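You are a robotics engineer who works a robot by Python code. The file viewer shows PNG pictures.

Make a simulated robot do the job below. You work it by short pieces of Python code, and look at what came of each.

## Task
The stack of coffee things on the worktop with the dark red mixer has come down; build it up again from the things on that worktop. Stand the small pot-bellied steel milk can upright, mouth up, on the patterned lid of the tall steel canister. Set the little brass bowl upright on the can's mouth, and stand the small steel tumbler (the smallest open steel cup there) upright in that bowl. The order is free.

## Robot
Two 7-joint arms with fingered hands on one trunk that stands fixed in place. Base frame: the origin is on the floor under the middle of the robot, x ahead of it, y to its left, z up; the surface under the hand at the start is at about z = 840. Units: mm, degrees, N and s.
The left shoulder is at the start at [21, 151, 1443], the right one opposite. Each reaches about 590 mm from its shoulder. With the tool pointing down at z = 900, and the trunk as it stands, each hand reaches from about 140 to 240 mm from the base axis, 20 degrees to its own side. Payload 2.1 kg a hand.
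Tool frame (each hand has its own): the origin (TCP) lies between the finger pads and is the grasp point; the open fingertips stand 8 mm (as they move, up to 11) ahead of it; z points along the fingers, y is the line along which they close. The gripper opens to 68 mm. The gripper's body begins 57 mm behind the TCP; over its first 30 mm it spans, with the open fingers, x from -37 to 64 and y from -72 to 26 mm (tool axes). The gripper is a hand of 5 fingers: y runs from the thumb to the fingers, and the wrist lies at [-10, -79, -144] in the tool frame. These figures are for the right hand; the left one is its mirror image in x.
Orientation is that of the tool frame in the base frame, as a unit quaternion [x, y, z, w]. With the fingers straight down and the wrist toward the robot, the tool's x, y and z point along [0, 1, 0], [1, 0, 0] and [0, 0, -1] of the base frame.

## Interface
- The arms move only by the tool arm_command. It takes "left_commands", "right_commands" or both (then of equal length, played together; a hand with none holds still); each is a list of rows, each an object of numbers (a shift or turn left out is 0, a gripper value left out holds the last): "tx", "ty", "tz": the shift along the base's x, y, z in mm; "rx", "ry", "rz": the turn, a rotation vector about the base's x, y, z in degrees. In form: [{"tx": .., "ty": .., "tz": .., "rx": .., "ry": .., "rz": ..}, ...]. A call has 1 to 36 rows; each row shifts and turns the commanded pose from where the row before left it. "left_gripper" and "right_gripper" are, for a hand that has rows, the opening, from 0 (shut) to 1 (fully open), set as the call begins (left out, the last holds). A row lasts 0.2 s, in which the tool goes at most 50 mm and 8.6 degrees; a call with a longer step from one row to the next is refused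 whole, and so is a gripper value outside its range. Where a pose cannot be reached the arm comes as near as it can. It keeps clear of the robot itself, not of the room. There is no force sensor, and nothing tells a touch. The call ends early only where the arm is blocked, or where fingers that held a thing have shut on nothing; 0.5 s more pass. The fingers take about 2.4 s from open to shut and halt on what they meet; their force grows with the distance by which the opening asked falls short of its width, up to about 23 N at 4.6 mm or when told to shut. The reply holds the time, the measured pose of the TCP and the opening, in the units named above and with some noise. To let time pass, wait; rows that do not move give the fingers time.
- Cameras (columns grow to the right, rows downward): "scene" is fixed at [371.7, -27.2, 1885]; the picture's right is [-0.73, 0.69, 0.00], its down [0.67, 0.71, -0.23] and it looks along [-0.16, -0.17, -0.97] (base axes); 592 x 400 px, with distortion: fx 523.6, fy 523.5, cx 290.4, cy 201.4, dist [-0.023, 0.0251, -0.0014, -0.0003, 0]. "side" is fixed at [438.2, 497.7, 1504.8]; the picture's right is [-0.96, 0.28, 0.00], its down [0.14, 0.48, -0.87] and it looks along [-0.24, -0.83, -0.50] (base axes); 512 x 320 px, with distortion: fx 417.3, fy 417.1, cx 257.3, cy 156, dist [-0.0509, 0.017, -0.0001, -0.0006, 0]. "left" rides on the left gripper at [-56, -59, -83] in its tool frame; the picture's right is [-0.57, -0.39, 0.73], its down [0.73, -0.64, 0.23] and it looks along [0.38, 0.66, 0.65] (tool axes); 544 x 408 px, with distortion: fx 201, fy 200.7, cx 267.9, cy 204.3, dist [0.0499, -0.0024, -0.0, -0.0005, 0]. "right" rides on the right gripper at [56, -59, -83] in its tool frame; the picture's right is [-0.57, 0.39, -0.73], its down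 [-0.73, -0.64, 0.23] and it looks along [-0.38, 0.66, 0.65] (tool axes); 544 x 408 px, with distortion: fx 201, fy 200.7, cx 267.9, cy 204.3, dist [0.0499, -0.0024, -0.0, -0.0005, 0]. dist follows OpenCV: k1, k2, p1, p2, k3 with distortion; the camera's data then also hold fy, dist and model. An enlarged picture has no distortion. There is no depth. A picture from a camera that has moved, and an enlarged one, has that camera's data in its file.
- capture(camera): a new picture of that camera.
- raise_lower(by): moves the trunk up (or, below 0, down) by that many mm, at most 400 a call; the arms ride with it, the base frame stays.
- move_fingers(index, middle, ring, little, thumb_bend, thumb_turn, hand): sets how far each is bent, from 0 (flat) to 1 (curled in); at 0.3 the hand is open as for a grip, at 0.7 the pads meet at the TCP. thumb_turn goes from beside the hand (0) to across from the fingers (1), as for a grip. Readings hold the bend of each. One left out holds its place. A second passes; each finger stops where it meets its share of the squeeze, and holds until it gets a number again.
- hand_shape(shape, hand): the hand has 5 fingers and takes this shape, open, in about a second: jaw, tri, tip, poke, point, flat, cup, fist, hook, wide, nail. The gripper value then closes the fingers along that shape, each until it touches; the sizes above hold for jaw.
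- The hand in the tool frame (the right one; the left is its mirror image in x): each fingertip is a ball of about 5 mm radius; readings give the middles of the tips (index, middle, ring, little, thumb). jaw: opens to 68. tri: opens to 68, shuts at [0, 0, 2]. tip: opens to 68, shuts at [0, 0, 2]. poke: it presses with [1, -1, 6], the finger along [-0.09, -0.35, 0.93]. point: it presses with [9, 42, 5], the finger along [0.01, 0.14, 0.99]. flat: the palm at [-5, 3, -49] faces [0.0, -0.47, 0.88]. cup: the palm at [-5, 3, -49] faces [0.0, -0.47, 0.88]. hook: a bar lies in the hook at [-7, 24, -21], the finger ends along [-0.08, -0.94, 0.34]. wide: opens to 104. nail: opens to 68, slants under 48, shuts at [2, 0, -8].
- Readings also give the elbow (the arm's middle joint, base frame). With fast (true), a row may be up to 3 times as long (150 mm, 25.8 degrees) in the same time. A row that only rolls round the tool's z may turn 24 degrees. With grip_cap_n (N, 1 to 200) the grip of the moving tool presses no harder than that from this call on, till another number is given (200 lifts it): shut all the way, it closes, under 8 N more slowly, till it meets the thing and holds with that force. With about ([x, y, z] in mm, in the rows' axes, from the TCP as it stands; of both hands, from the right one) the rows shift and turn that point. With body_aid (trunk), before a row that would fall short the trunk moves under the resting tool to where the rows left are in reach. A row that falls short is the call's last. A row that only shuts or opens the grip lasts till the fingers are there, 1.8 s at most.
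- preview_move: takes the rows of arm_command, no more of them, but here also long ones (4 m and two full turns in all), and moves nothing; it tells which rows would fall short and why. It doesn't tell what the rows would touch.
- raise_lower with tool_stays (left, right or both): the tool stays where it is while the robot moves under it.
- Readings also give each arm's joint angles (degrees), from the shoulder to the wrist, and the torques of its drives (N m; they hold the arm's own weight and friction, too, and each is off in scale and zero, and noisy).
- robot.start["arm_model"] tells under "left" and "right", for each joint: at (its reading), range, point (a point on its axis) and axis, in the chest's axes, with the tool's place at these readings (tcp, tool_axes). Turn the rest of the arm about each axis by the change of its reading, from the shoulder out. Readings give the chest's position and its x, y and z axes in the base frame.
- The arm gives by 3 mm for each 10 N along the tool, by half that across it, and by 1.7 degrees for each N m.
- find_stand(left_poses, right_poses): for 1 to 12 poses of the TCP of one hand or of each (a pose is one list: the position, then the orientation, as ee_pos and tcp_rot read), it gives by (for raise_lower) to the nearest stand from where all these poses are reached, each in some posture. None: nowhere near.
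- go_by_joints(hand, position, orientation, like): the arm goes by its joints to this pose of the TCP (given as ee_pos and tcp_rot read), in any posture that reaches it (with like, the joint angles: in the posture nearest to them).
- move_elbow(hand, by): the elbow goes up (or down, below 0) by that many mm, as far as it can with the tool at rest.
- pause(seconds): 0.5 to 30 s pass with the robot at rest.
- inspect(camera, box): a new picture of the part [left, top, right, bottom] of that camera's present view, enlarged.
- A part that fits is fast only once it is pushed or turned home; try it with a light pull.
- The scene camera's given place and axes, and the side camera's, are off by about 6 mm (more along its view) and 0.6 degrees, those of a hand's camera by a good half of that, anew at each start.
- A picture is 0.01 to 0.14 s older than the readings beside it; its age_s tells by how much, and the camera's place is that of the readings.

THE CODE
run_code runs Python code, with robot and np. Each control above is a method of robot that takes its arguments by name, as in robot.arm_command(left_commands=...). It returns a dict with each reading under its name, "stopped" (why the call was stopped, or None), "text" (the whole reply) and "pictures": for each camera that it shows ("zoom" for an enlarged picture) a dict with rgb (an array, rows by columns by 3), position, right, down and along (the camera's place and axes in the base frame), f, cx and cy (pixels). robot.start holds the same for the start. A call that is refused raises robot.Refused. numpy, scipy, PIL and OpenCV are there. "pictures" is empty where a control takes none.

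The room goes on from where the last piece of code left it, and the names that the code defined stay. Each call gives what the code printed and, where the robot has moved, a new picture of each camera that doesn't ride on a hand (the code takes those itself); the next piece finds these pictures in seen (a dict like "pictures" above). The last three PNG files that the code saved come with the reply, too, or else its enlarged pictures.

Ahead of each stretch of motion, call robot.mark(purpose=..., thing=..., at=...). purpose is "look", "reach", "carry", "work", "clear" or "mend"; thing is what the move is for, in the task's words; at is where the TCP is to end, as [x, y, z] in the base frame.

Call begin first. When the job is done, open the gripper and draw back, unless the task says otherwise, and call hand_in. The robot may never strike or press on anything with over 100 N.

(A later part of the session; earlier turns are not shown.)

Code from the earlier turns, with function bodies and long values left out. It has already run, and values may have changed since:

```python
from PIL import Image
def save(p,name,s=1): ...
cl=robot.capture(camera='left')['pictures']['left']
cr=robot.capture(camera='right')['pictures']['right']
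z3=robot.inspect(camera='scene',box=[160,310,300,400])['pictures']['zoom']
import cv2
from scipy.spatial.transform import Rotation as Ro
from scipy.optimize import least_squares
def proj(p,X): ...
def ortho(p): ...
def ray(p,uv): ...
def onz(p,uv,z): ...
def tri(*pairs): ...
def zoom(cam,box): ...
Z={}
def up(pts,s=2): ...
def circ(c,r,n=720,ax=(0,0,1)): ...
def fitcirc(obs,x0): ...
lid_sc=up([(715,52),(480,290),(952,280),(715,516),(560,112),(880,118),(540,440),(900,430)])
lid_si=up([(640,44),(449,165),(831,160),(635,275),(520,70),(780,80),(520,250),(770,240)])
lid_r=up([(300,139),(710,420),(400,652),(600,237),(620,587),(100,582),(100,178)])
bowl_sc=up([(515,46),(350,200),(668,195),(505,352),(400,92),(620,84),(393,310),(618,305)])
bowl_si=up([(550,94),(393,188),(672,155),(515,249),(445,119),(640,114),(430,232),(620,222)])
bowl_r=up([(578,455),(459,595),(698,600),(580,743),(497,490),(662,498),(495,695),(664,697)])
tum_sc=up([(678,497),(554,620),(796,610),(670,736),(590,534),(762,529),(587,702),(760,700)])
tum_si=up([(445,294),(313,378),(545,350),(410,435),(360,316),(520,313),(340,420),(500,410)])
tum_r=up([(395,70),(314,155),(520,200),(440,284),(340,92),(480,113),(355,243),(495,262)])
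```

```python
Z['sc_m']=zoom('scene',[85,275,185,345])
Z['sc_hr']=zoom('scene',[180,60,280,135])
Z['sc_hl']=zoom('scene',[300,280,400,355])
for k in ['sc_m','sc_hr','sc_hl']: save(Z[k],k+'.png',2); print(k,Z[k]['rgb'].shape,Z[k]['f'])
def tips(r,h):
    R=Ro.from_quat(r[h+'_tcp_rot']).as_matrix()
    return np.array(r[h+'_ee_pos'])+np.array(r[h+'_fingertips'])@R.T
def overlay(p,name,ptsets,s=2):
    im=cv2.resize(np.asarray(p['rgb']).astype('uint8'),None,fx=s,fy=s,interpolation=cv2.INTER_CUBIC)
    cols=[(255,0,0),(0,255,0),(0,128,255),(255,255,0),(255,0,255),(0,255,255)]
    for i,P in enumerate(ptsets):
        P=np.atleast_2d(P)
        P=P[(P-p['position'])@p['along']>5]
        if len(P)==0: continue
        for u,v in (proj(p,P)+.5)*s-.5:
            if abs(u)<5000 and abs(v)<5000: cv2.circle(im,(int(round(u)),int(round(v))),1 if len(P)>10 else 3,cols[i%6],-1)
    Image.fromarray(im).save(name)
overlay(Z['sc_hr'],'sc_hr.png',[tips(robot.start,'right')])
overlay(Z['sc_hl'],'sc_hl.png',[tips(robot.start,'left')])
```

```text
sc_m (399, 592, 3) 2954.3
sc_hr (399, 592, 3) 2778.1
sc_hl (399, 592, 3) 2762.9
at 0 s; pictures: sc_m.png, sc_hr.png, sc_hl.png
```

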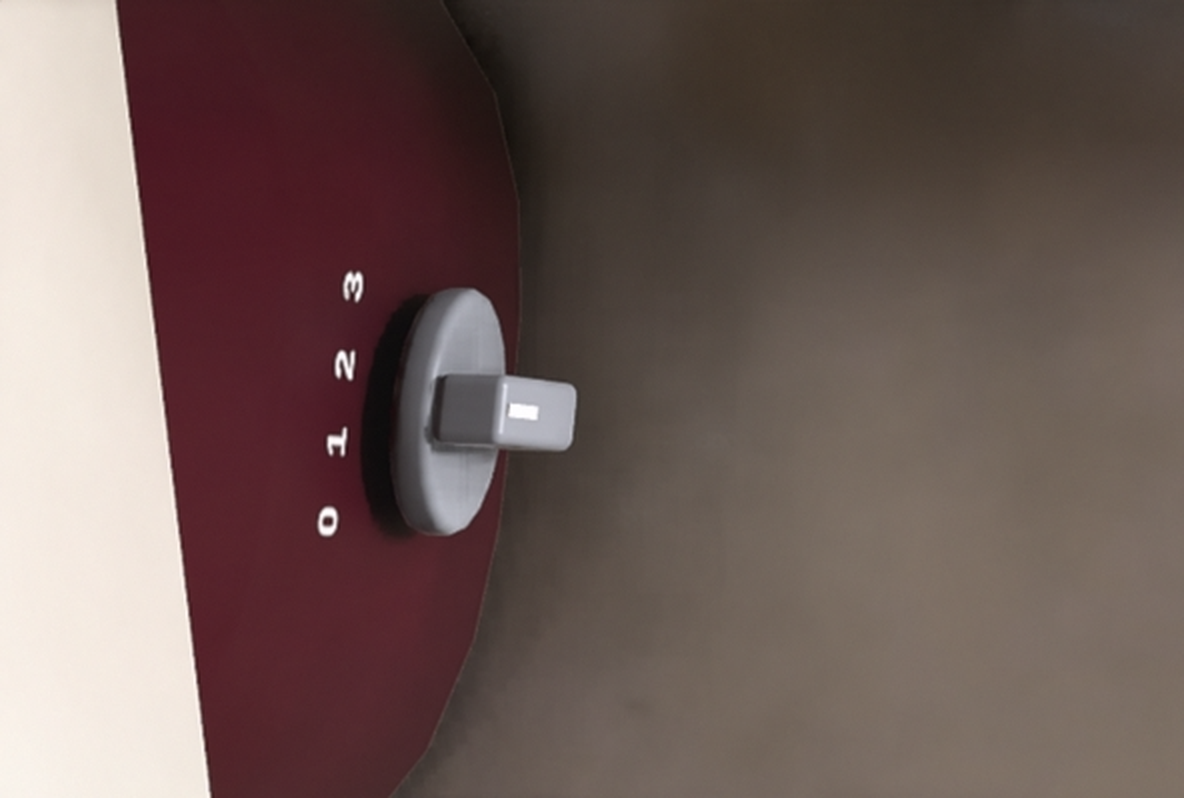

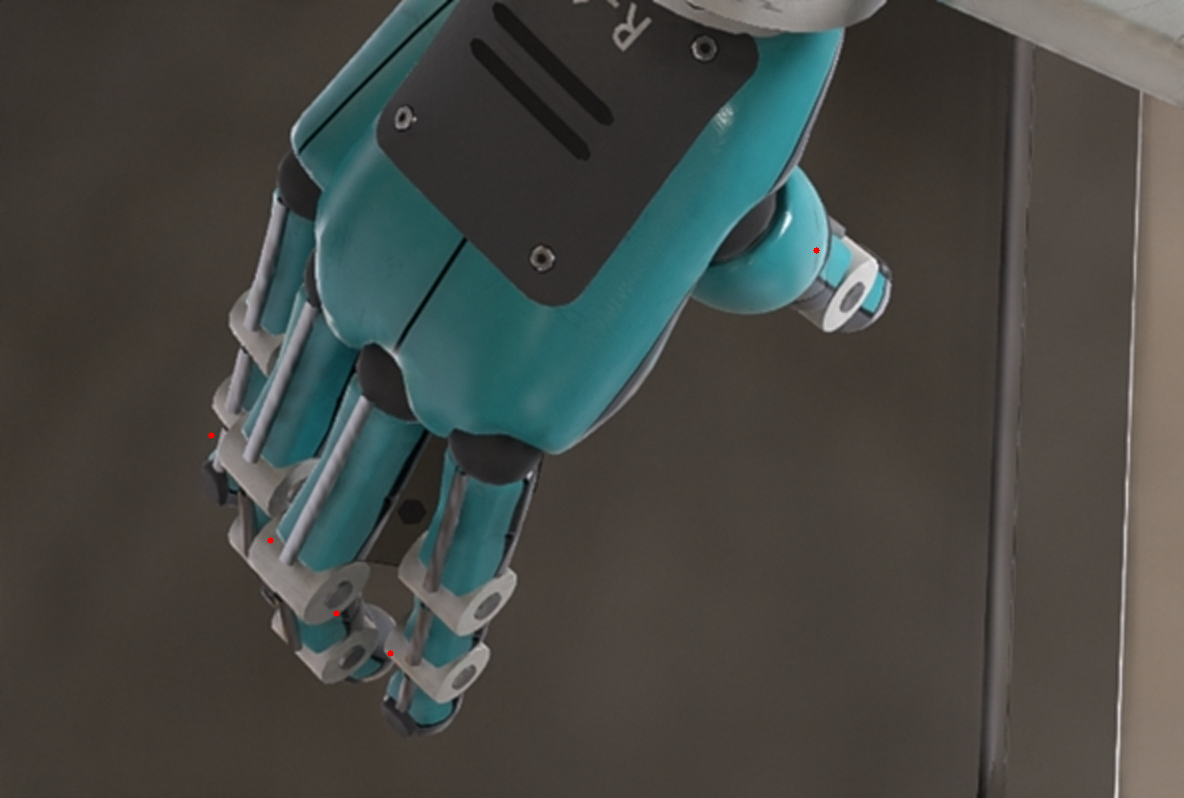

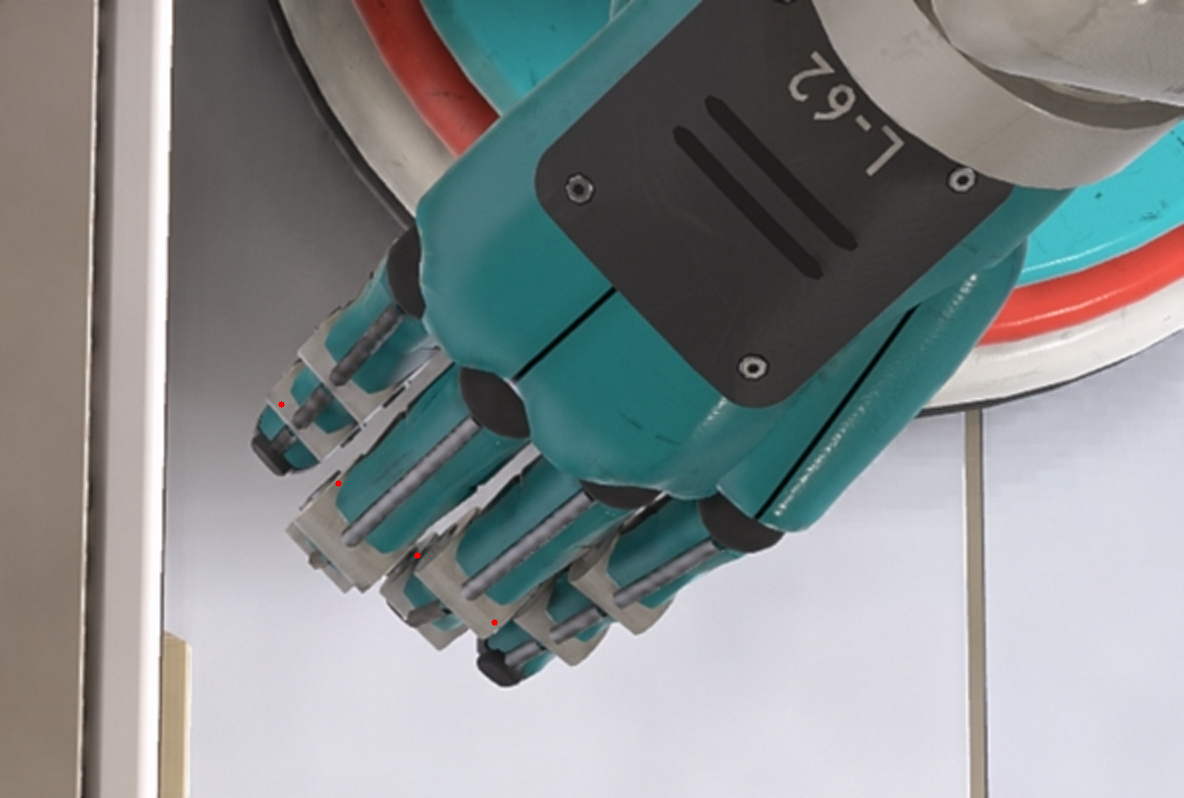

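```python
Z['si_h']=zoom('side',[200,50,320,155])
overlay(Z['si_h'],'si_h.png',[tips(robot.start,'right'),tips(robot.start,'left')],3)
overlay(cr,'r_h.png',[tips(robot.start,'right')],2)
overlay(cl,'l_h.png',[tips(robot.start,'left')],2)
```

```text
at 0 s; pictures: si_h.png, r_h.png, l_h.png
```

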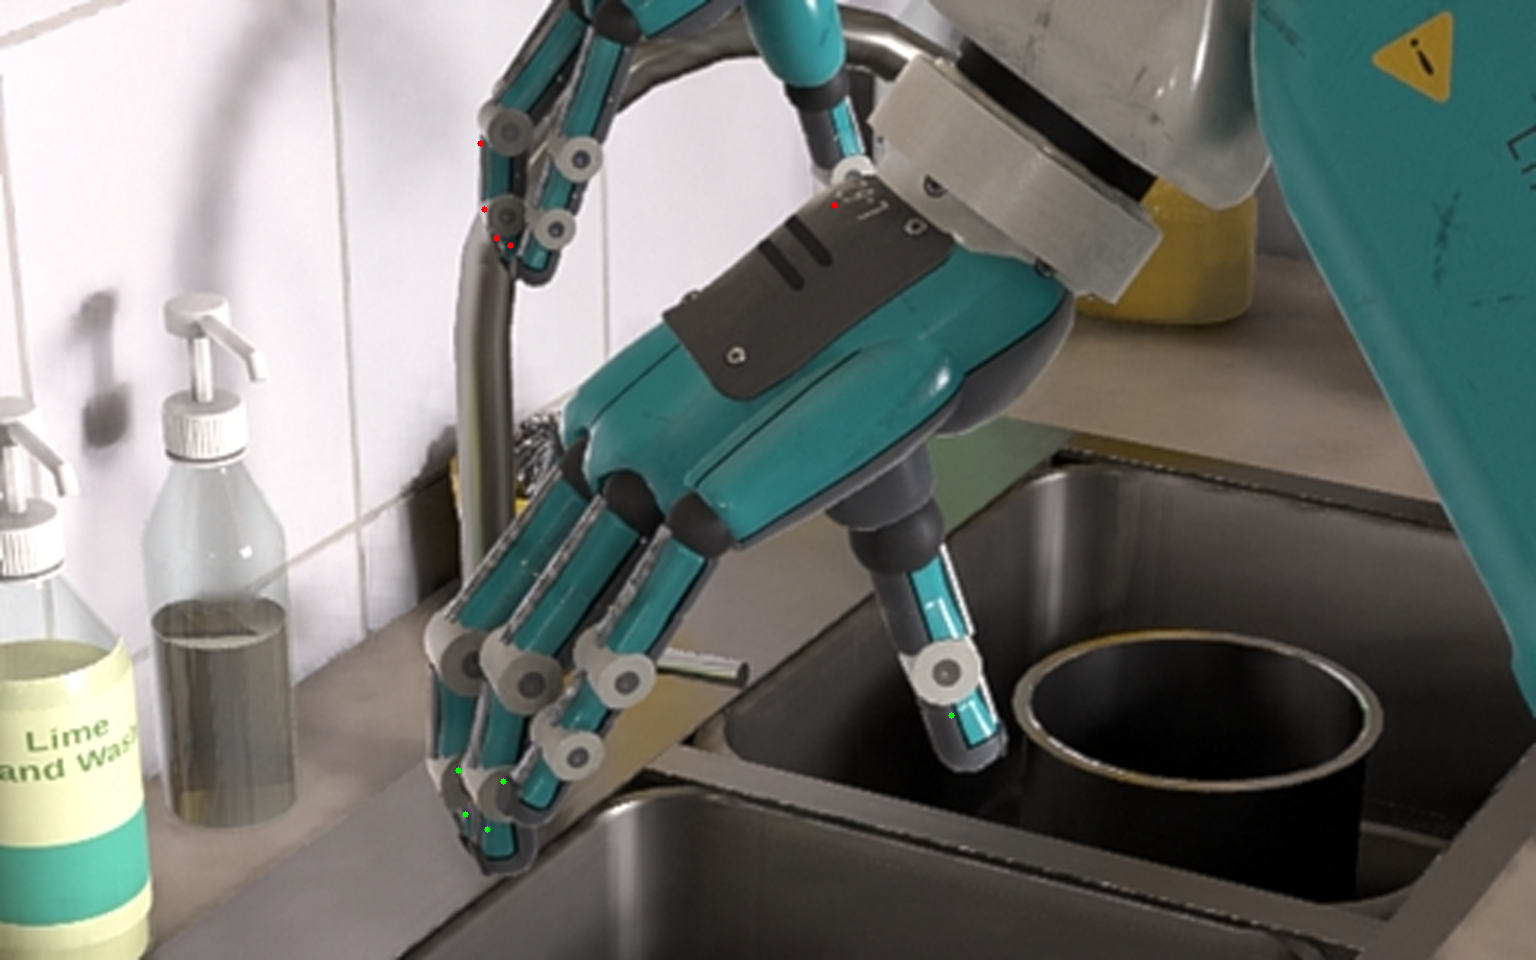

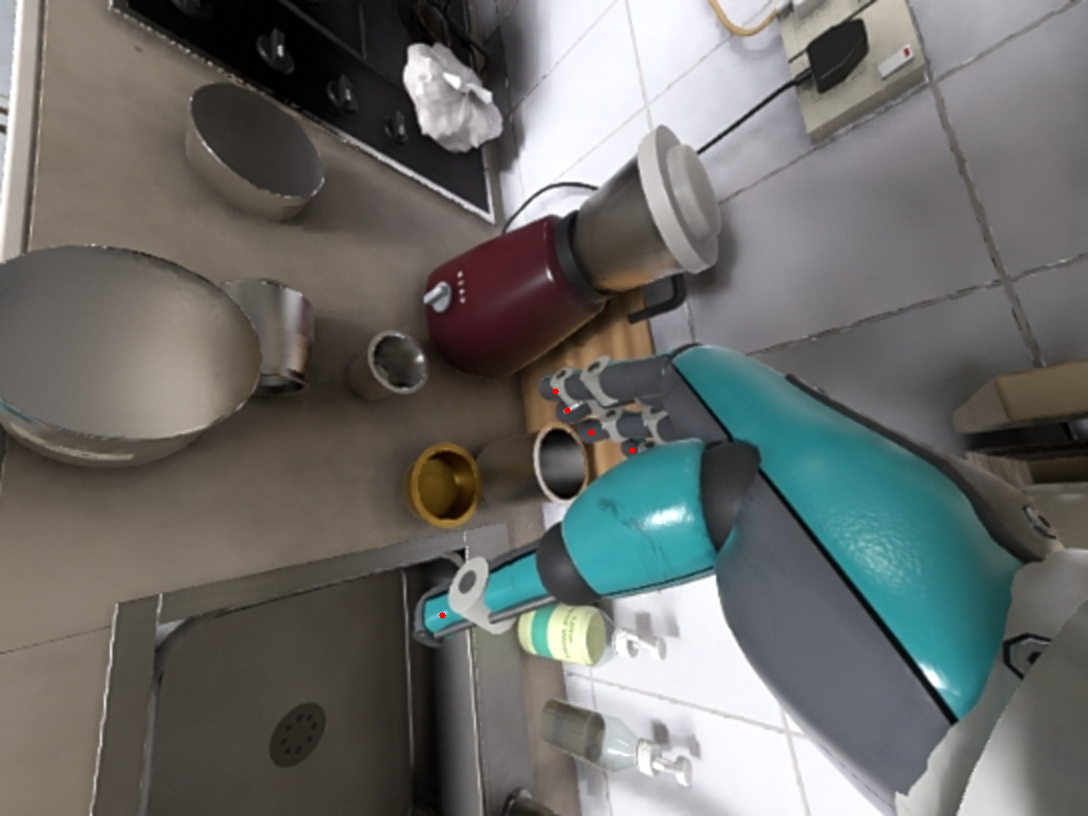

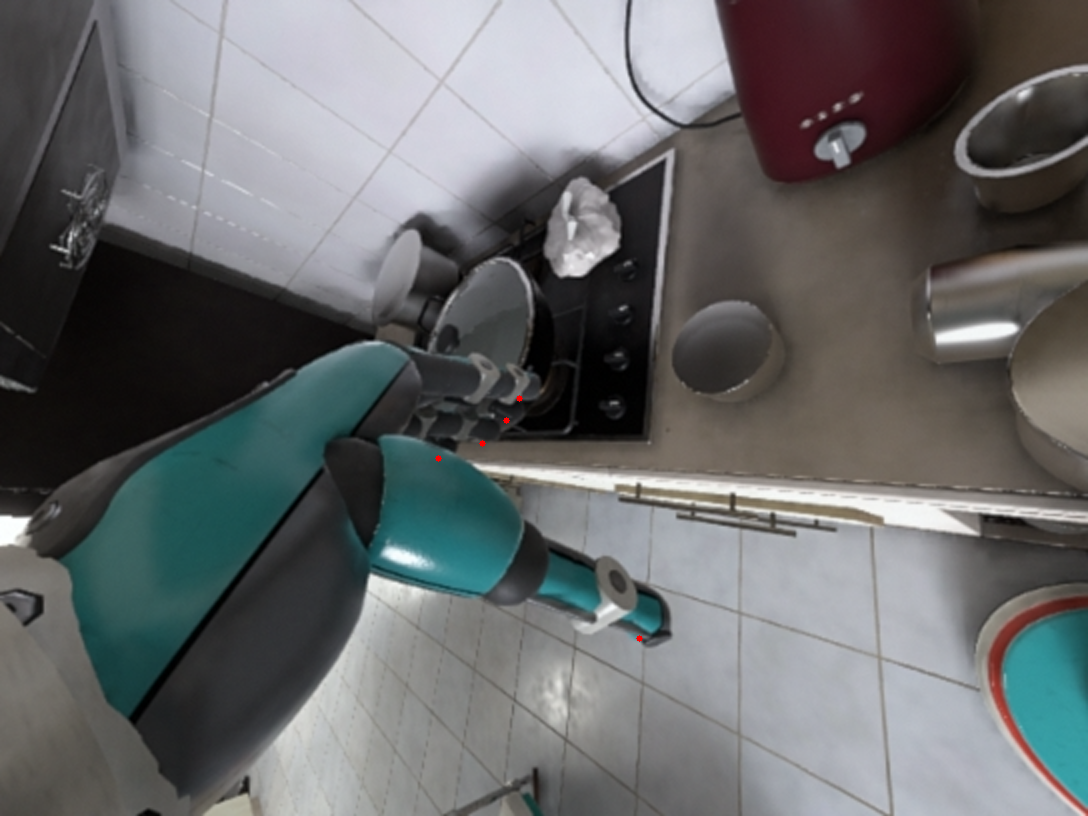

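```python
CAM={k:np.zeros(6) for k in ['scene','side','left','right']}
def corr(p,c):
    M=np.array(ortho(p))  # rows
    q=dict(p); q['position']=np.asarray(p['position'],float)+c[:3]@M
    M2=Ro.from_rotvec(np.radians(c[3:])).as_matrix()@M
    q['right'],q['down'],q['along']=M2
    return q
def camof(k): return {'sc':'scene','si':'side','l':'left','r':'right'}[k.split('_')[0]]
Z['l_0']=cl;Z['r_0']=cr;Z['sc_tin']=z3
def C(k): return corr(Z[k],CAM[camof(k)])
tr=tips(robot.start,'right');tl=tips(robot.start,'left')
known=[('sc_hr',up((425,702)),tr[0],1),('sc_hr',up((857,298)),tr[4],1),('sc_hr',up((362,650)),tr[1],1.5),
 ('sc_hl',up((290,438)),tl[0],1),('sc_hl',up((515,650)),tl[3],1),
 ('si_h',up((534,262),3),tr[0],1),('si_h',up((968,738),3),tl[4],1),('si_h',up((503,843),3),tl[2],1),('si_h',up((530,793),3),tl[3],1),
 ('r_0',up((441,615)),tr[4],.7),('r_0',up((553,387)),tr[0],.7),('r_0',up((570,411)),tr[1],.7),('r_0',up((591,431)),tr[2],.7),
 ('l_0',up((644,614)),tl[4],.7),('l_0',up((527,386)),tl[0],.7),('l_0',up((511,410)),tl[1],.7),('l_0',up((487,429)),tl[2],.7)]
points={
 'n0':[('sc_m',up((328,521))),('si_s',up((122,327))),('l_a',up((615,131))),('r_c',up((929,686)))],
 'n3':[('sc_m',up((353,287))),('si_s',up((175,290))),('l_a',up((693,95))),('r_c',up((936,752)))],
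 'mk':[('sc_m',up((523,411))),('si_s',up((183,357))),('l_a',up((665,173))),('r_c',up((861,732)))],
 'sinkc':[('sc_s',up((907,470))),('r_s',up((213,383)))],
 'sinkc2':[('sc_s',up((848,468))),('r_s',up((293,369)))],
 'sinkc3':[('sc_s',up((86,448))),('r_s',up((891,253)))],
 'seam':[('sc_s',up((911,436))),('r_s',up((206,427))),('si_can',up((851,195)))],
 'spot':[('l_b',up((455,704))),('r_c',up((155,153)))],
 'hob':[('l_b',up((463,66))),('r_c',up((1018,553)))],
 'hob2':[('l_b',up((414,734))),('r_c',up((95,64)))],
}
circles={
 'lid':([266,-170,977,60],[('sc_can',lid_sc),('si_can',lid_si),('r_can',lid_r),('l_a',up([(950,560),(985,468),(1050,420),(985,648),(1050,697)]))]),
 'bowl':([394,-436,885,51],[('sc_b',bowl_sc),('si_b',bowl_si),('r_b',bowl_r)]),
 'tum':([440,-287,915,37],[('sc_b',tum_sc),('si_b',tum_si),('r_b',tum_r),('l_a',up([(856,190),(920,234),(1045,59),(940,92),(1020,208)]))]),
 'tin':([500,0,900,60],[('sc_tin',up([(430,229),(227,430),(612,410),(290,290),(560,290),(570,560),(270,565)],1.5)),('l_b',up([(605,407),(465,540),(688,490),(555,620),(510,445),(650,578)])),('r_c',up([(340,222),(268,290),(587,435),(510,496),(350,425)])),('si_s',up([(320,549),(230,584),(400,578)]))]),
}
def rays(p,uvs):
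    uvs=np.atleast_2d(uvs)
    if 'dist' in p: return np.array([ray(p,u) for u in uvs])
    v=np.c_[(uvs[:,0]-p['cx'])/p['f'],(uvs[:,1]-p['cy'])/p['f'],np.ones(len(uvs))]@np.array([p['right'],p['down'],p['along']])
    return v/np.linalg.norm(v,axis=1)[:,None]
def bundle():
    cams=list(CAM); x0=[np.zeros(24)]
    for k,o in points.items(): x0.append(tri(*[(Z[a],u) for a,u in o])[0])
    for k,o in circles.items(): x0.append(np.array(o[0],float))
    x0=np.concatenate(x0)
    def res(x,verbose=False):
        cc={k:x[6*i:6*i+6] for i,k in enumerate(cams)}
        cache={}
        def P(k):
            if k not in cache: cache[k]=corr(Z[k],cc[camof(k)])
            return cache[k]
        out=[]
        for k in cams:
            s=1 if k in('scene','side') else .6
            out+=list(cc[k]/(np.array([4,4,7,.4,.4,.4])*s))
        for k,uv,X,s in known:
            e=np.cross(X-P(k)['position'],rays(P(k),uv)[0]); out+=list(e/s)
            if verbose: print('known',k,round(np.linalg.norm(e),1))
        i=24;R={}
        for n,o in points.items():
            X=x[i:i+3];i+=3;R[n]=X;es=[]
            for k,uv in o:
                e=np.cross(X-P(k)['position'],rays(P(k),uv)[0]); out+=list(e/.7); es.append(round(np.linalg.norm(e),1))
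            if verbose: print(n,X.round(1),es)
        for n,(_,o) in circles.items():
            X=x[i:i+4];i+=4;R[n]=X;es=[]
            for k,uv in o:
                v=rays(P(k),uv);c=P(k)['position']
                Y=c+v*((X[2]-c[2])/v[:,2])[:,None]
                e=np.linalg.norm(Y[:,:2]-X[:2],axis=1)-X[3]; out+=list(e/.8); es.append((k,round(float(np.abs(e).max()),1)))
            if verbose: print(n,X.round(1),es)
        if verbose: return cc,R
        return np.array(out)
    s=least_squares(res,x0,loss='soft_l1',f_scale=2)
    cc,R=res(s.x,True)
    for k in cc: CAM[k]=cc[k].copy(); print(k,cc[k].round(2))
    return R
np.set_printoptions(suppress=True,precision=2,linewidth=160)
B=bundle()
```

```text
known sc_hr 0.9
known sc_hr 1.4
known sc_hr 1.1
known sc_hl 1.3
known sc_hl 0.6
known si_h 0.1
known si_h 1.0
known si_h 0.8
known si_h 0.9
known r_0 0.5
known r_0 1.2
known r_0 1.3
known r_0 0.1
known l_0 0.4
known l_0 0.6
known l_0 0.8
known l_0 0.8
n0 [ 597.9 -260.9  926.9] [np.float64(0.2), np.float64(0.2), np.float64(0.4), np.float64(0.3)]
n3 [ 571.8 -286.9  926.6] [np.float64(0.4), np.float64(0.3), np.float64(0.5), np.float64(0.3)]
mk [ 570.  -259.1  900.4] [np.float64(0.2), np.float64(0.9), np.float64(1.0), np.float64(3.8)]
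sinkc [ 160.  -294.8  844.2] [np.float64(0.1), np.float64(0.1)]
sinkc2 [ 175.8 -311.7  842. ] [np.float64(0.0), np.float64(0.0)]
sinkc3 [ 387.8 -523.9  838.9] [np.float64(0.6), np.float64(0.6)]
seam [ 148.3 -305.3  839.6] [np.float64(0.2), np.float64(0.2), np.float64(0.0)]
spot [515.9  71.2 837.8] [np.float64(0.2), np.float64(0.2)]
hob [ 853.4 -233.2  843.3] [np.float64(0.1), np.float64(0.1)]
hob2 [519.7 101.2 841.1] [np.float64(0.2), np.float64(0.2)]
lid [ 266.7 -176.1  978.6   60.4] [('sc_can', 0.3), ('si_can', 0.9), ('r_can', 1.8), ('l_a', 0.9)]
bowl [ 395.2 -442.6  884.4   51.7] [('sc_b', 1.2), ('si_b', 0.5), ('r_b', 1.2)]
tum [ 441.8 -292.   915.1   36.9] [('sc_b', 0.8), ('si_b', 0.4), ('r_b', 1.1), ('l_a', 0.7)]
tin [514.6 -49.9 892.3  55.4] [('sc_tin', 0.6), ('l_b', 0.5), ('r_c', 0.7), ('si_s', 2.1)]
scene [-1.52 -1.68 -4.48 -0.26  0.13  0.15]
side [ 0.11 -0.08 -3.03 -0.22  0.3   0.25]
left [-1.17  3.15 -1.48  0.39  0.33  0.2 ]
right [-0.21  0.11 -0.2   0.14 -0.05  0.1 ]
at 0 s; pictures: none, as the robot has not moved
```

```python
p=C('sc_can')
Lp=[(294,362),(298,392),(257,515),(248,660),(280,708)]
Rp=[(550,525),(543,682),(508,720)]
for zc in [882]:
    A=np.array([onz(p,up(u),zc) for u in Lp]);Bp=np.array([onz(p,up(u),zc) for u in Rp])
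    print(A,Bp)
    for a,b in zip(A[2:],Bp): print((a+b)/2,np.linalg.norm(a-b)/2)
Z['sc_can2']=zoom('scene',[200,228,270,296])
Z['si_can2']=zoom('side',[168,218,238,282])
Z['r_can2']=zoom('right',[100,130,170,205])
for k in ['sc_can2','si_can2','r_can2']: save(Z[k],k+'.png',2)
```

```text
[[ 358.04 -256.12  882.  ]
 [ 362.85 -248.92  882.  ]
 [ 394.05 -230.65  882.  ]
 [ 422.24 -202.06  882.  ]
 [ 424.43 -186.12  882.  ]] [[ 336.29 -172.72  882.  ]
 [ 366.82 -141.89  882.  ]
 [ 380.8  -140.78  882.  ]]
[ 365.17 -201.69  882.  ] 40.899226021781914
[ 394.53 -171.97  882.  ] 40.9038545821489
[ 402.61 -163.45  882.  ] 31.4636493800142
at 0 s; pictures: sc_can2.png, si_can2.png, r_can2.png
```

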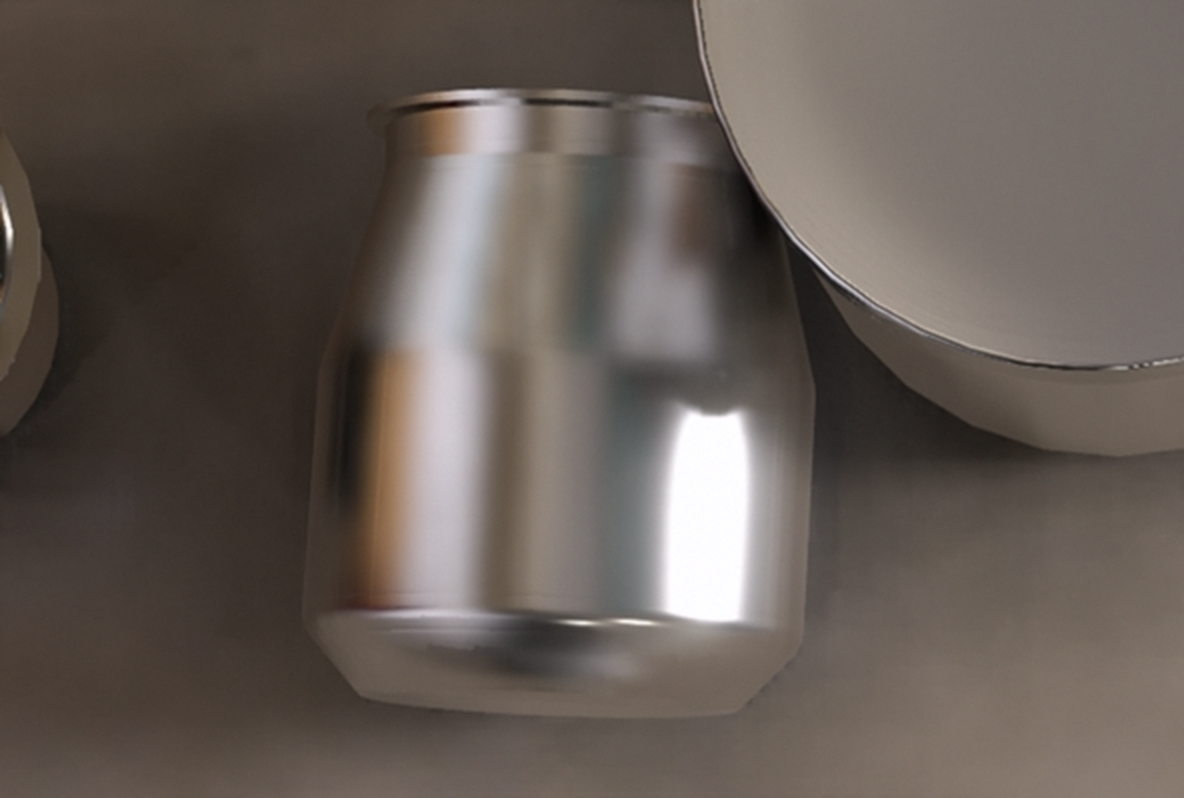

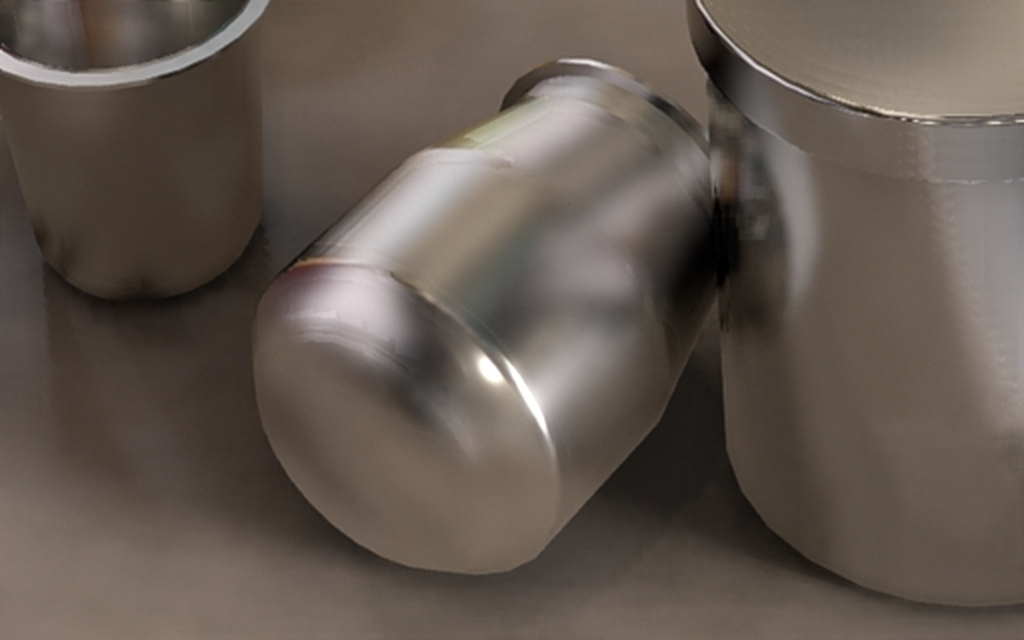

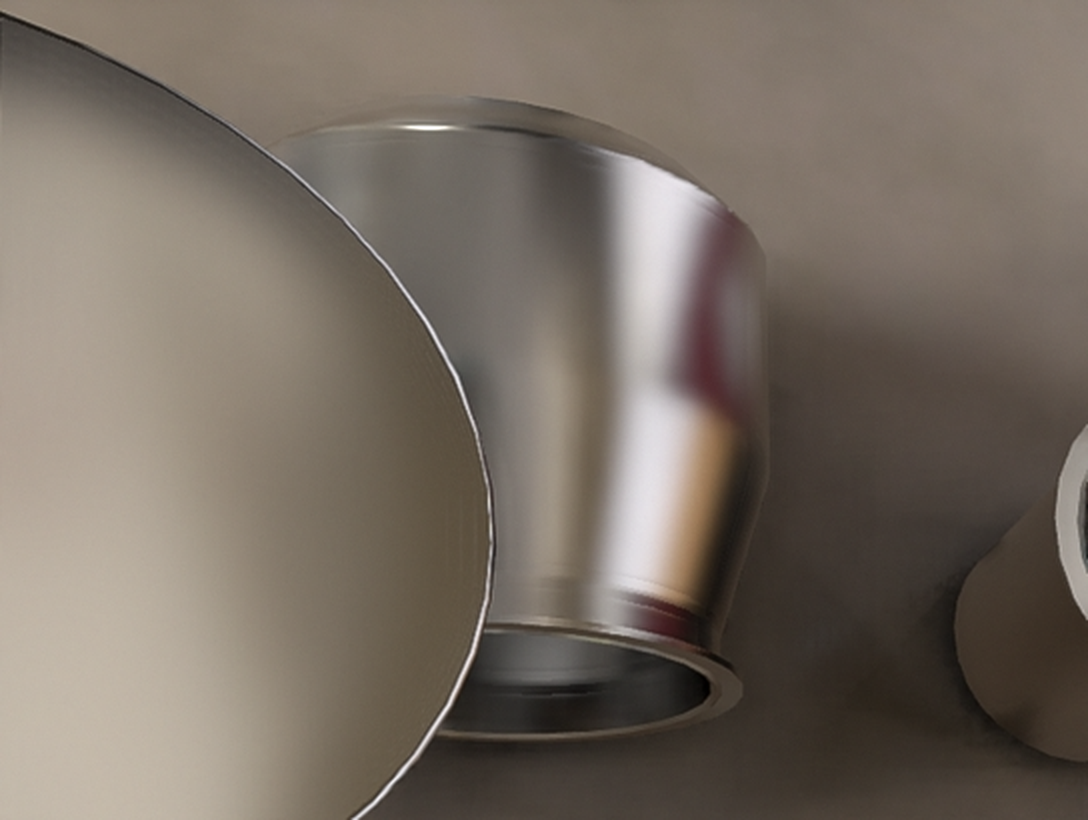

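```python
p=C('sc_can2')
Lp=[(368,112),(387,135),(384,178),(320,370),(303,625),(360,698)]
Rp=[(815,390),(802,648),(740,712)]
zc=881
A=np.array([onz(p,up(u),zc) for u in Lp]);Bp=np.array([onz(p,up(u),zc) for u in Rp])
mid=(A[3:]+Bp)/2
ax=(A[3]-A[4])+(Bp[0]-Bp[1]);ax/=np.linalg.norm(ax)
print(mid,ax,np.degrees(np.arctan2(ax[1],ax[0])))
n=(A[3]-Bp[0])+(A[4]-Bp[1]);n/=np.linalg.norm(n);print(np.degrees(np.arctan2(n[1],n[0]))-90)
base=mid[2]
for X in list(A)+list(Bp):
    d=X-base; print(round(d@ax,1),round(np.linalg.norm(d-(d@ax)*ax),1))
can_base=base.copy();can_ax=ax.copy()
prof=[(0,31.3),(11.5,41),(53.5,41),(87,32),(95,32),(98,35.3)]
def canpts(b,a,n=90): return np.vstack([circ(b+a*h,r,n,a) for h,r in prof])
lid=B['lid'];bowl=B['bowl'];tum=B['tum']
models=[canpts(can_base,can_ax),np.vstack([circ(lid[:3],lid[3],120),circ([*lid[:2],843],58.5,120)]),
 np.vstack([circ(bowl[:3],bowl[3],120),circ(bowl[:3],44,120),circ([*bowl[:2],846],43,120),circ([*bowl[:2],840],37,120)]),
 np.vstack([circ(tum[:3],tum[3],120),circ(tum[:3],31.5,120),circ([*tum[:2],843],27,120)])]
overlay(C('si_can2'),'a.png',models);overlay(C('r_can2'),'b.png',models);overlay(C('si_b'),'c.png',models)
```

```text
[[ 365.54 -200.99  881.  ]
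 [ 395.23 -171.25  881.  ]
 [ 402.88 -163.23  881.  ]] [-0.71 -0.71  0.  ] -134.95775487899883
-135.58988356082165
96.8 36.1
93.0 32.7
85.8 32.7
53.4 41.2
11.6 41.1
0.1 31.0
52.8 40.7
10.5 40.6
-0.1 31.0
at 0 s; pictures: a.png, b.png, c.png
```

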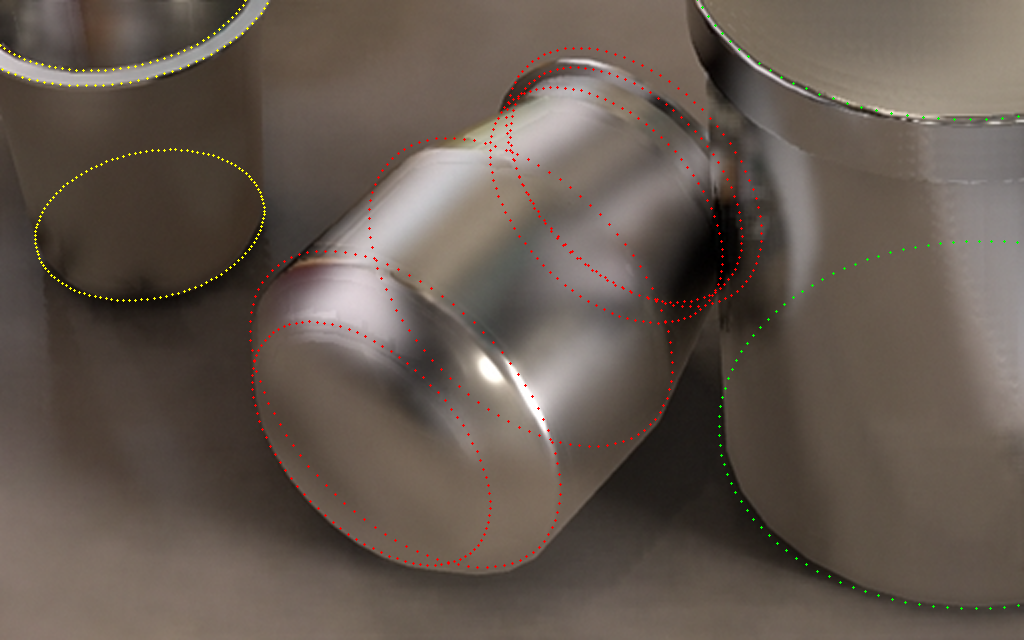

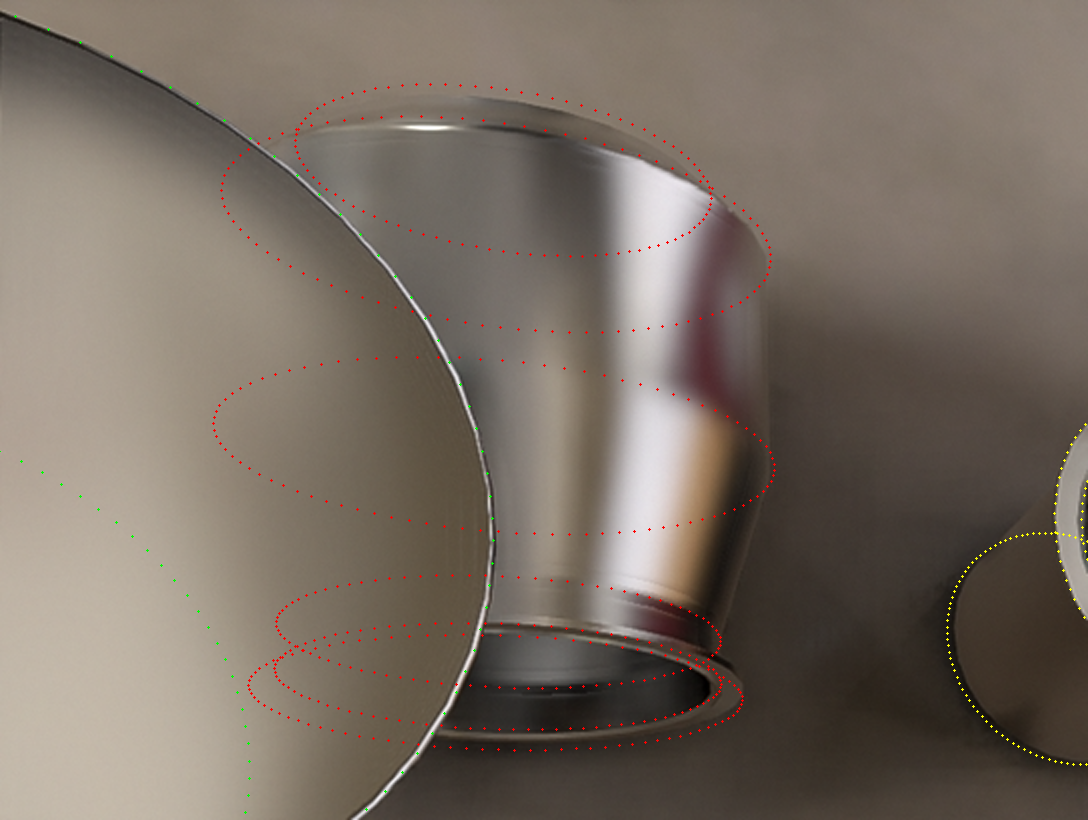

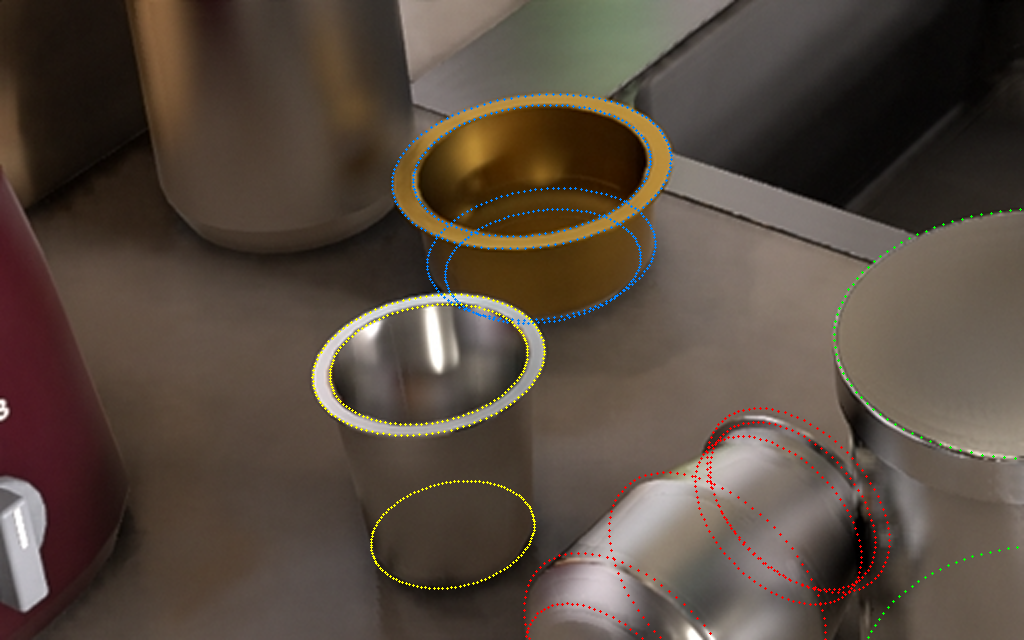

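```python
AM=robot.start['arm_model']
U=np.array([1,1,0])/2**.5; V=np.array([1,-1,0])/2**.5; ZZ=np.array([0,0,1.])
def rot(ax,deg): return Ro.from_rotvec(np.asarray(ax,float)/np.linalg.norm(ax)*np.radians(deg)).as_matrix()
def fk(h,q,chest):
    m=AM[h];R=np.eye(3);t=np.zeros(3);pts=[];axs=[]
    for i in range(7):
        p=np.array(m['point'][i]);a=np.array(m['axis'][i])
        pts.append(R@p+t);axs.append(R@a)
        Ri=rot(a,q[i]-m['at'][i]); t=t+R@(p-Ri@p); R=R@Ri
    cp,cR=chest
    T=R@np.array(m['tcp'])+t; RT=R@np.array(m['tool_axes']).T
    return cp+cR@T,cR@RT,np.array(pts)@cR.T+cp,np.array(axs)@cR.T
def chestof(r): return np.array(r['chest position'],float),np.array(r['chest axes'],float).T
ch0=chestof(robot.start)
print(fk('right',robot.start['right_joint angles'],ch0)[:3])
def quat(R): return list(Ro.from_matrix(R).as_quat())
def pose(p,R): return [float(x) for x in list(p)+quat(R)]
Rdown=np.array([[0,1,0],[1,0,0],[0,0,-1.]]).T
def Rh(head): return rot(ZZ,head)@Rdown
can_base=np.array([402.9,-163.2,879.8])
def can_grasp(a,th,h=33):
    R=rot(U,th)@rot(V,a)@Rh(-45)
    return can_base-U*h,R
P,R=can_grasp(10,10);print(P,R[:,2]@U,R[:,2]@V,P+R@[-10,-79,-144])
print(robot.find_stand(right_poses=[pose(P,R)])['text'])
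print(robot.find_stand(right_poses=[pose([364,-411,868],Rh(-45))])['text'])
print(robot.find_stand(right_poses=[pose([395,-443,884],Rh(-45))])['text'])
print(robot.find_stand(right_poses=[pose([439,-443,868],Rh(0))])['text'])
print(robot.find_stand(right_poses=[pose([395,-487,868],Rh(-90))])['text'])
print(robot.find_stand(right_poses=[pose([442,-292,905],Rh(-20))])['text'])
print(robot.find_stand(right_poses=[pose([267,-176,1142],Rh(-20))])['text'])
```

```text
(array([ 223.39, -297.33, 1229.22]), array([[-0.,  1.,  0.],
       [ 1.,  0., -0.],
       [-0.,  0., -1.]]), array([[  21.4 ,  -91.3 , 1443.4 ],
       [  21.4 , -150.4 , 1443.39],
       [  -8.6 , -202.73, 1417.68],
       [ -56.1 , -335.46, 1353.3 ],
       [  12.89, -341.31, 1352.67],
       [ 144.08, -307.06, 1373.07],
       [ 177.21, -307.09, 1329.09]]))
[ 379.57 -186.53  879.8 ] 0.17364817766693033 -0.17101007166283436 [ 317.11 -173.37 1031.47]
by: -300.0
by: -400.0
by: -400.0
by: None
by: None
by: -400.0
by: 0.0
at 0 s; pictures: scene, side
```

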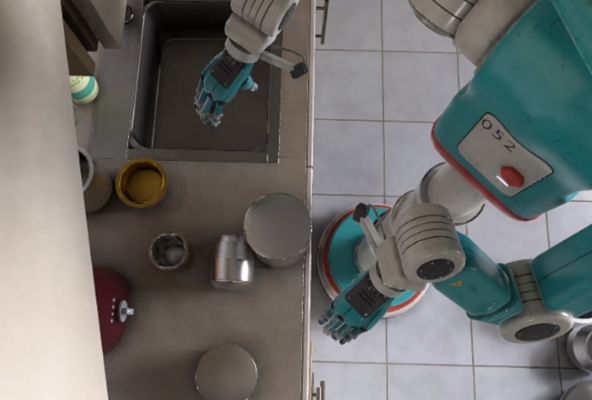

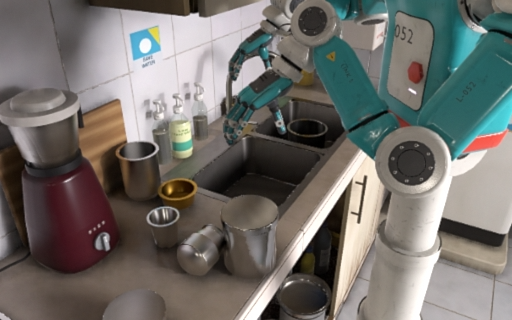

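```python
def rod(a,t):
    K=np.array([[0,-a[2],a[1]],[a[2],0,-a[0]],[-a[1],a[0],0]]);return np.eye(3)+np.sin(t)*K+(1-np.cos(t))*K@K
_M={h:(np.array(AM[h]['point']),np.array([np.array(a)/np.linalg.norm(a) for a in AM[h]['axis']]),np.array(AM[h]['at']),np.array(AM[h]['range']),np.array(AM[h]['tcp']),Ro.from_matrix(np.array(AM[h]['tool_axes']).T).as_matrix()) for h in AM}
def fk(h,q,chest):
    Pt,Ax,at,rg,tcp,TA=_M[h];R=np.eye(3);t=np.zeros(3);pts=[];axs=[]
    for i in range(7):
        p=Pt[i];pts.append(R@p+t);axs.append(R@Ax[i])
        Ri=rod(Ax[i],np.radians(q[i]-at[i])); t=t+R@(p-Ri@p); R=R@Ri
    cp,cR=chest
    return cp+cR@(R@tcp+t),cR@R@TA,np.array(pts)@cR.T+cp,np.array(axs)@cR.T
def jac(T,pts,axs): return np.vstack([np.cross(axs,T-pts).T/200,axs.T])
def ik(h,P,R,chest,q0,it=60,center=0.0,lim=True):
    rg=_M[h][3];q=np.array(q0,float)
    for k in range(it):
        T,RT,pts,axs=fk(h,q,chest)
        e=np.r_[(P-T)/200,Ro.from_matrix(R@RT.T).as_rotvec()]
        if np.linalg.norm(e)<1e-4 and (center==0 or k>it-10): break
        J=jac(T,pts,axs);Ji=J.T@np.linalg.inv(J@J.T+1e-3*np.eye(6))
        dq=Ji@e
        if center and k<it-12:
            m=(q-rg.mean(1))/(rg[:,1]-rg[:,0])*2
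            dq+=(np.eye(7)-Ji@J)@(-center*m**7)
        n=np.abs(dq).max()
        if n>.3: dq*=.3/n
        q=q+np.degrees(dq)
        if lim: q=np.clip(q,rg[:,0],rg[:,1])
    T,RT,pts,axs=fk(h,q,chest)
    return q,np.linalg.norm(P-T),np.degrees(np.linalg.norm(Ro.from_matrix(R@RT.T).as_rotvec())),pts
def margin(h,q): rg=_M[h][3];return np.minimum(q-rg[:,0],rg[:,1]-q).min()
def chz(dz): return (ch0[0]+[0,0,dz],ch0[1])
qR=np.array(robot.start['right_joint angles']);qL=np.array(robot.start['left_joint angles'])
lidc=np.array([266.7,-176.1,978.6])
def can_place(Rg,yaw,h=33):
    Rw=rot(ZZ,yaw)@rot(np.cross(-U,ZZ),90)
    return lidc+ZZ*h,Rw@Rg
for dz in [-300,-350]:
  for a,th in [(0,0),(10,10),(20,15)]:
    P,R=can_grasp(a,th)
    q,e,er,pts=ik('right',P,R,chz(dz),qR,center=.3)
    print(dz,a,th,'grasp',q.round(),round(e,1),pts[3].round())
    for yaw in [0,30,60,90,120,150]:
        P2,R2=can_place(R,yaw)
        q2,e,er,pts=ik('right',P2,R2,chz(dz),q,center=.3,it=80)
        print('   ',yaw,q2.round(),round(e,1),round(er,1),'elb',pts[3].round(),'wr',pts[5].round(),'m',round(margin('right',q2)))
```

```text
-300 0 0 grasp [ 36.  32. -42.  96.   9. -97.  78.] 0.0 [ 150. -251.  996.]
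    0 [ 107.   -7. -147.   86.  104. -115.   77.] 27.6 10.3 elb [ 234. -112. 1184.] wr [ 307.    1. 1032.] m 0
    30 [  6.  -9. -30. 113. -99. -95. -33.] 0.0 0.0 elb [  66. -103.  933.] wr [ 227.  -17. 1022.] m 14
    60 [ -9.   6. -34. 137. -80. -76. -37.] 0.0 0.0 elb [   6. -159.  924.] wr [ 153.  -58. 1022.] m 7
    90 [  3.  58. -55. 144. -57. -83. -10.] 34.6 8.6 elb [  42. -324. 1011.] wr [ 122. -138.  996.] m 0
    120 [ 27.  93. -82. 144. -73. -53.  35.] 25.9 4.9 elb [  31. -370. 1132.] wr [ 114. -228. 1012.] m 0
    150 [  -1.  103.  -49.  130. -125.  -46.   97.] 0.0 0.0 elb [  39. -367. 1174.] wr [ 148. -290. 1021.] m 14
-300 10 10 grasp [ 38.  41. -44.  97.  28. -87.  85.] 0.0 [ 145. -279. 1014.]
    0 [ 109.   -2. -147.   82.  110. -115.   82.] 17.6 6.6 elb [ 235. -129. 1193.] wr [ 334.  -20. 1053.] m 0
    30 [ 115.   -3. -146.  109.   93. -112.   89.] 0.0 0.0 elb [ 227. -124. 1216.] wr [ 254.  -16. 1046.] m 1
    60 [ 119.   -4. -147.  134.   70. -111.   98.] 2.2 0.5 elb [ 223. -123. 1227.] wr [ 175.  -42. 1047.] m 0
    90 [-11.  28. -32. 144. -50. -79. -34.] 44.6 10.5 elb [   3. -243.  945.] wr [ 137. -107. 1014.] m 0
    120 [ 33.  92. -81. 144. -47. -61.  21.] 77.9 14.9 elb [  34. -370. 1130.] wr [ 128. -226. 1022.] m 0
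    150 [  22.  105.  -66.  141. -105.  -31.   86.] 0.0 0.0 elb [  18. -367. 1180.] wr [ 134. -267. 1046.] m 3
-300 20 15 grasp [ 31.  42. -34.  98.  32. -79.  85.] 0.0 [ 126. -286. 1006.]
    0 [ 112.    3. -147.   84.  112. -115.   89.] 1.6 0.6 elb [ 232. -146. 1206.] wr [ 341.  -41. 1071.] m 0
    30 [ 118.    3. -143.  110.   94. -109.   92.] 0.0 0.0 elb [ 225. -145. 1227.] wr [ 264.  -22. 1070.] m 4
    60 [ 123.    3. -144.  134.   72. -105.   98.] 0.0 0.0 elb [ 217. -145. 1244.] wr [ 187.  -44. 1070.] m 3
    90 [-11.   9. -25. 144. -44. -81. -48.] 51.7 12.1 elb [   2. -175.  926.] wr [ 153.  -94. 1036.] m 0
    120 [ 34.  95. -72. 144. -25. -65.  19.] 116.1 21.7 elb [  31. -370. 1142.] wr [ 146. -233. 1045.] m 0
    150 [ 28. 108. -65. 144. -80. -19.  74.] 14.4 2.3 elb [  10. -366. 1187.] wr [ 139. -262. 1068.] m 0
-350 0 0 grasp [ 62.  44. -70. 102.  34. -98.  95.] 0.0 [ 178. -286. 1019.]
    0 [ 119.   -7. -147.   92.  108. -115.   72.] 26.7 10.1 elb [ 220. -110. 1178.] wr [ 305.    1. 1031.] m 0
    30 [ 126.   -8. -147.  119.   91. -112.   82.] 0.4 0.1 elb [ 208. -107. 1202.] wr [ 227.  -16. 1022.] m 0
    60 [ 129.   -8. -147.  144.   67. -113.   94.] 7.2 1.8 elb [ 202. -108. 1212.] wr [ 153.  -53. 1023.] m 0
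    90 [ 22.  65. -61. 144. -42. -96. -14.] 84.3 22.4 elb [  74. -340.  995.] wr [ 155. -155.  974.] m 0
    120 [ 50. 108. -89. 144. -60. -43.  35.] 94.7 16.6 elb [ -11. -366. 1121.] wr [ 125. -267. 1007.] m 0
    150 [   8.  115.  -50.  137. -120.  -48.  102.] 0.0 0.0 elb [  28. -356. 1171.] wr [ 148. -290. 1021.] m 7
-350 10 10 grasp [ 56.  49. -60. 102.  42. -89.  94.] 0.0 [ 160. -301. 1014.]
    0 [ 120.   -3. -147.   87.  114. -115.   76.] 22.2 8.5 elb [ 221. -126. 1184.] wr [ 331.  -16. 1054.] m 0
    30 [ 128.   -3. -145.  114.   97. -110.   82.] 0.0 0.0 elb [ 206. -125. 1211.] wr [ 254.  -16. 1046.] m 2
    60 [ 135.   -2. -144.  140.   76. -105.   90.] 0.0 0.0 elb [ 191. -127. 1231.] wr [ 175.  -44. 1046.] m 3
    90 [ -3.  19. -28. 144. -42. -89. -54.] 83.3 20.8 elb [  30. -210.  882.] wr [ 161. -101.  993.] m 0
    120 [ 64. 122. -92. 144. -28. -46.  19.] 200.4 34.2 elb [ -65. -348. 1136.] wr [ 109. -298. 1043.] m 0
    150 [  35.  115.  -65.  144. -106.  -24.  100.] 18.0 2.9 elb [ -10. -358. 1158.] wr [ 139. -277. 1046.] m 0
-350 20 15 grasp [ 45.  51. -45. 104.  44. -83.  93.] 0.0 [ 140. -308.  997.]
    0 [ 123.    2. -147.   87.  116. -115.   83.] 9.8 3.7 elb [ 217. -143. 1194.] wr [ 339.  -35. 1073.] m 0
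    30 [ 130.    3. -142.  113.   99. -109.   85.] 0.0 0.0 elb [ 202. -146. 1219.] wr [ 264.  -22. 1070.] m 5
    60 [ 136.    7. -139.  138.   78. -103.   88.] 0.0 0.0 elb [ 187. -159. 1238.] wr [ 187.  -44. 1070.] m 6
    90 [ 129.   35. -137.  144.   35. -115.   67.] 60.1 18.3 elb [ 180. -260. 1198.] wr [ 191.  -99. 1075.] m 0
    120 [ 73. 147. -87. 144.  -0. -35.  13.] 288.5 46.0 elb [-140. -291. 1145.] wr [  53. -326. 1094.] m 0
    150 [ 60. 113. -75. 144. -44.  -1.  51.] 44.1 6.9 elb [ -31. -361. 1132.] wr [ 144. -278. 1070.] m 0
at 0 s; pictures: none, as the robot has not moved
```

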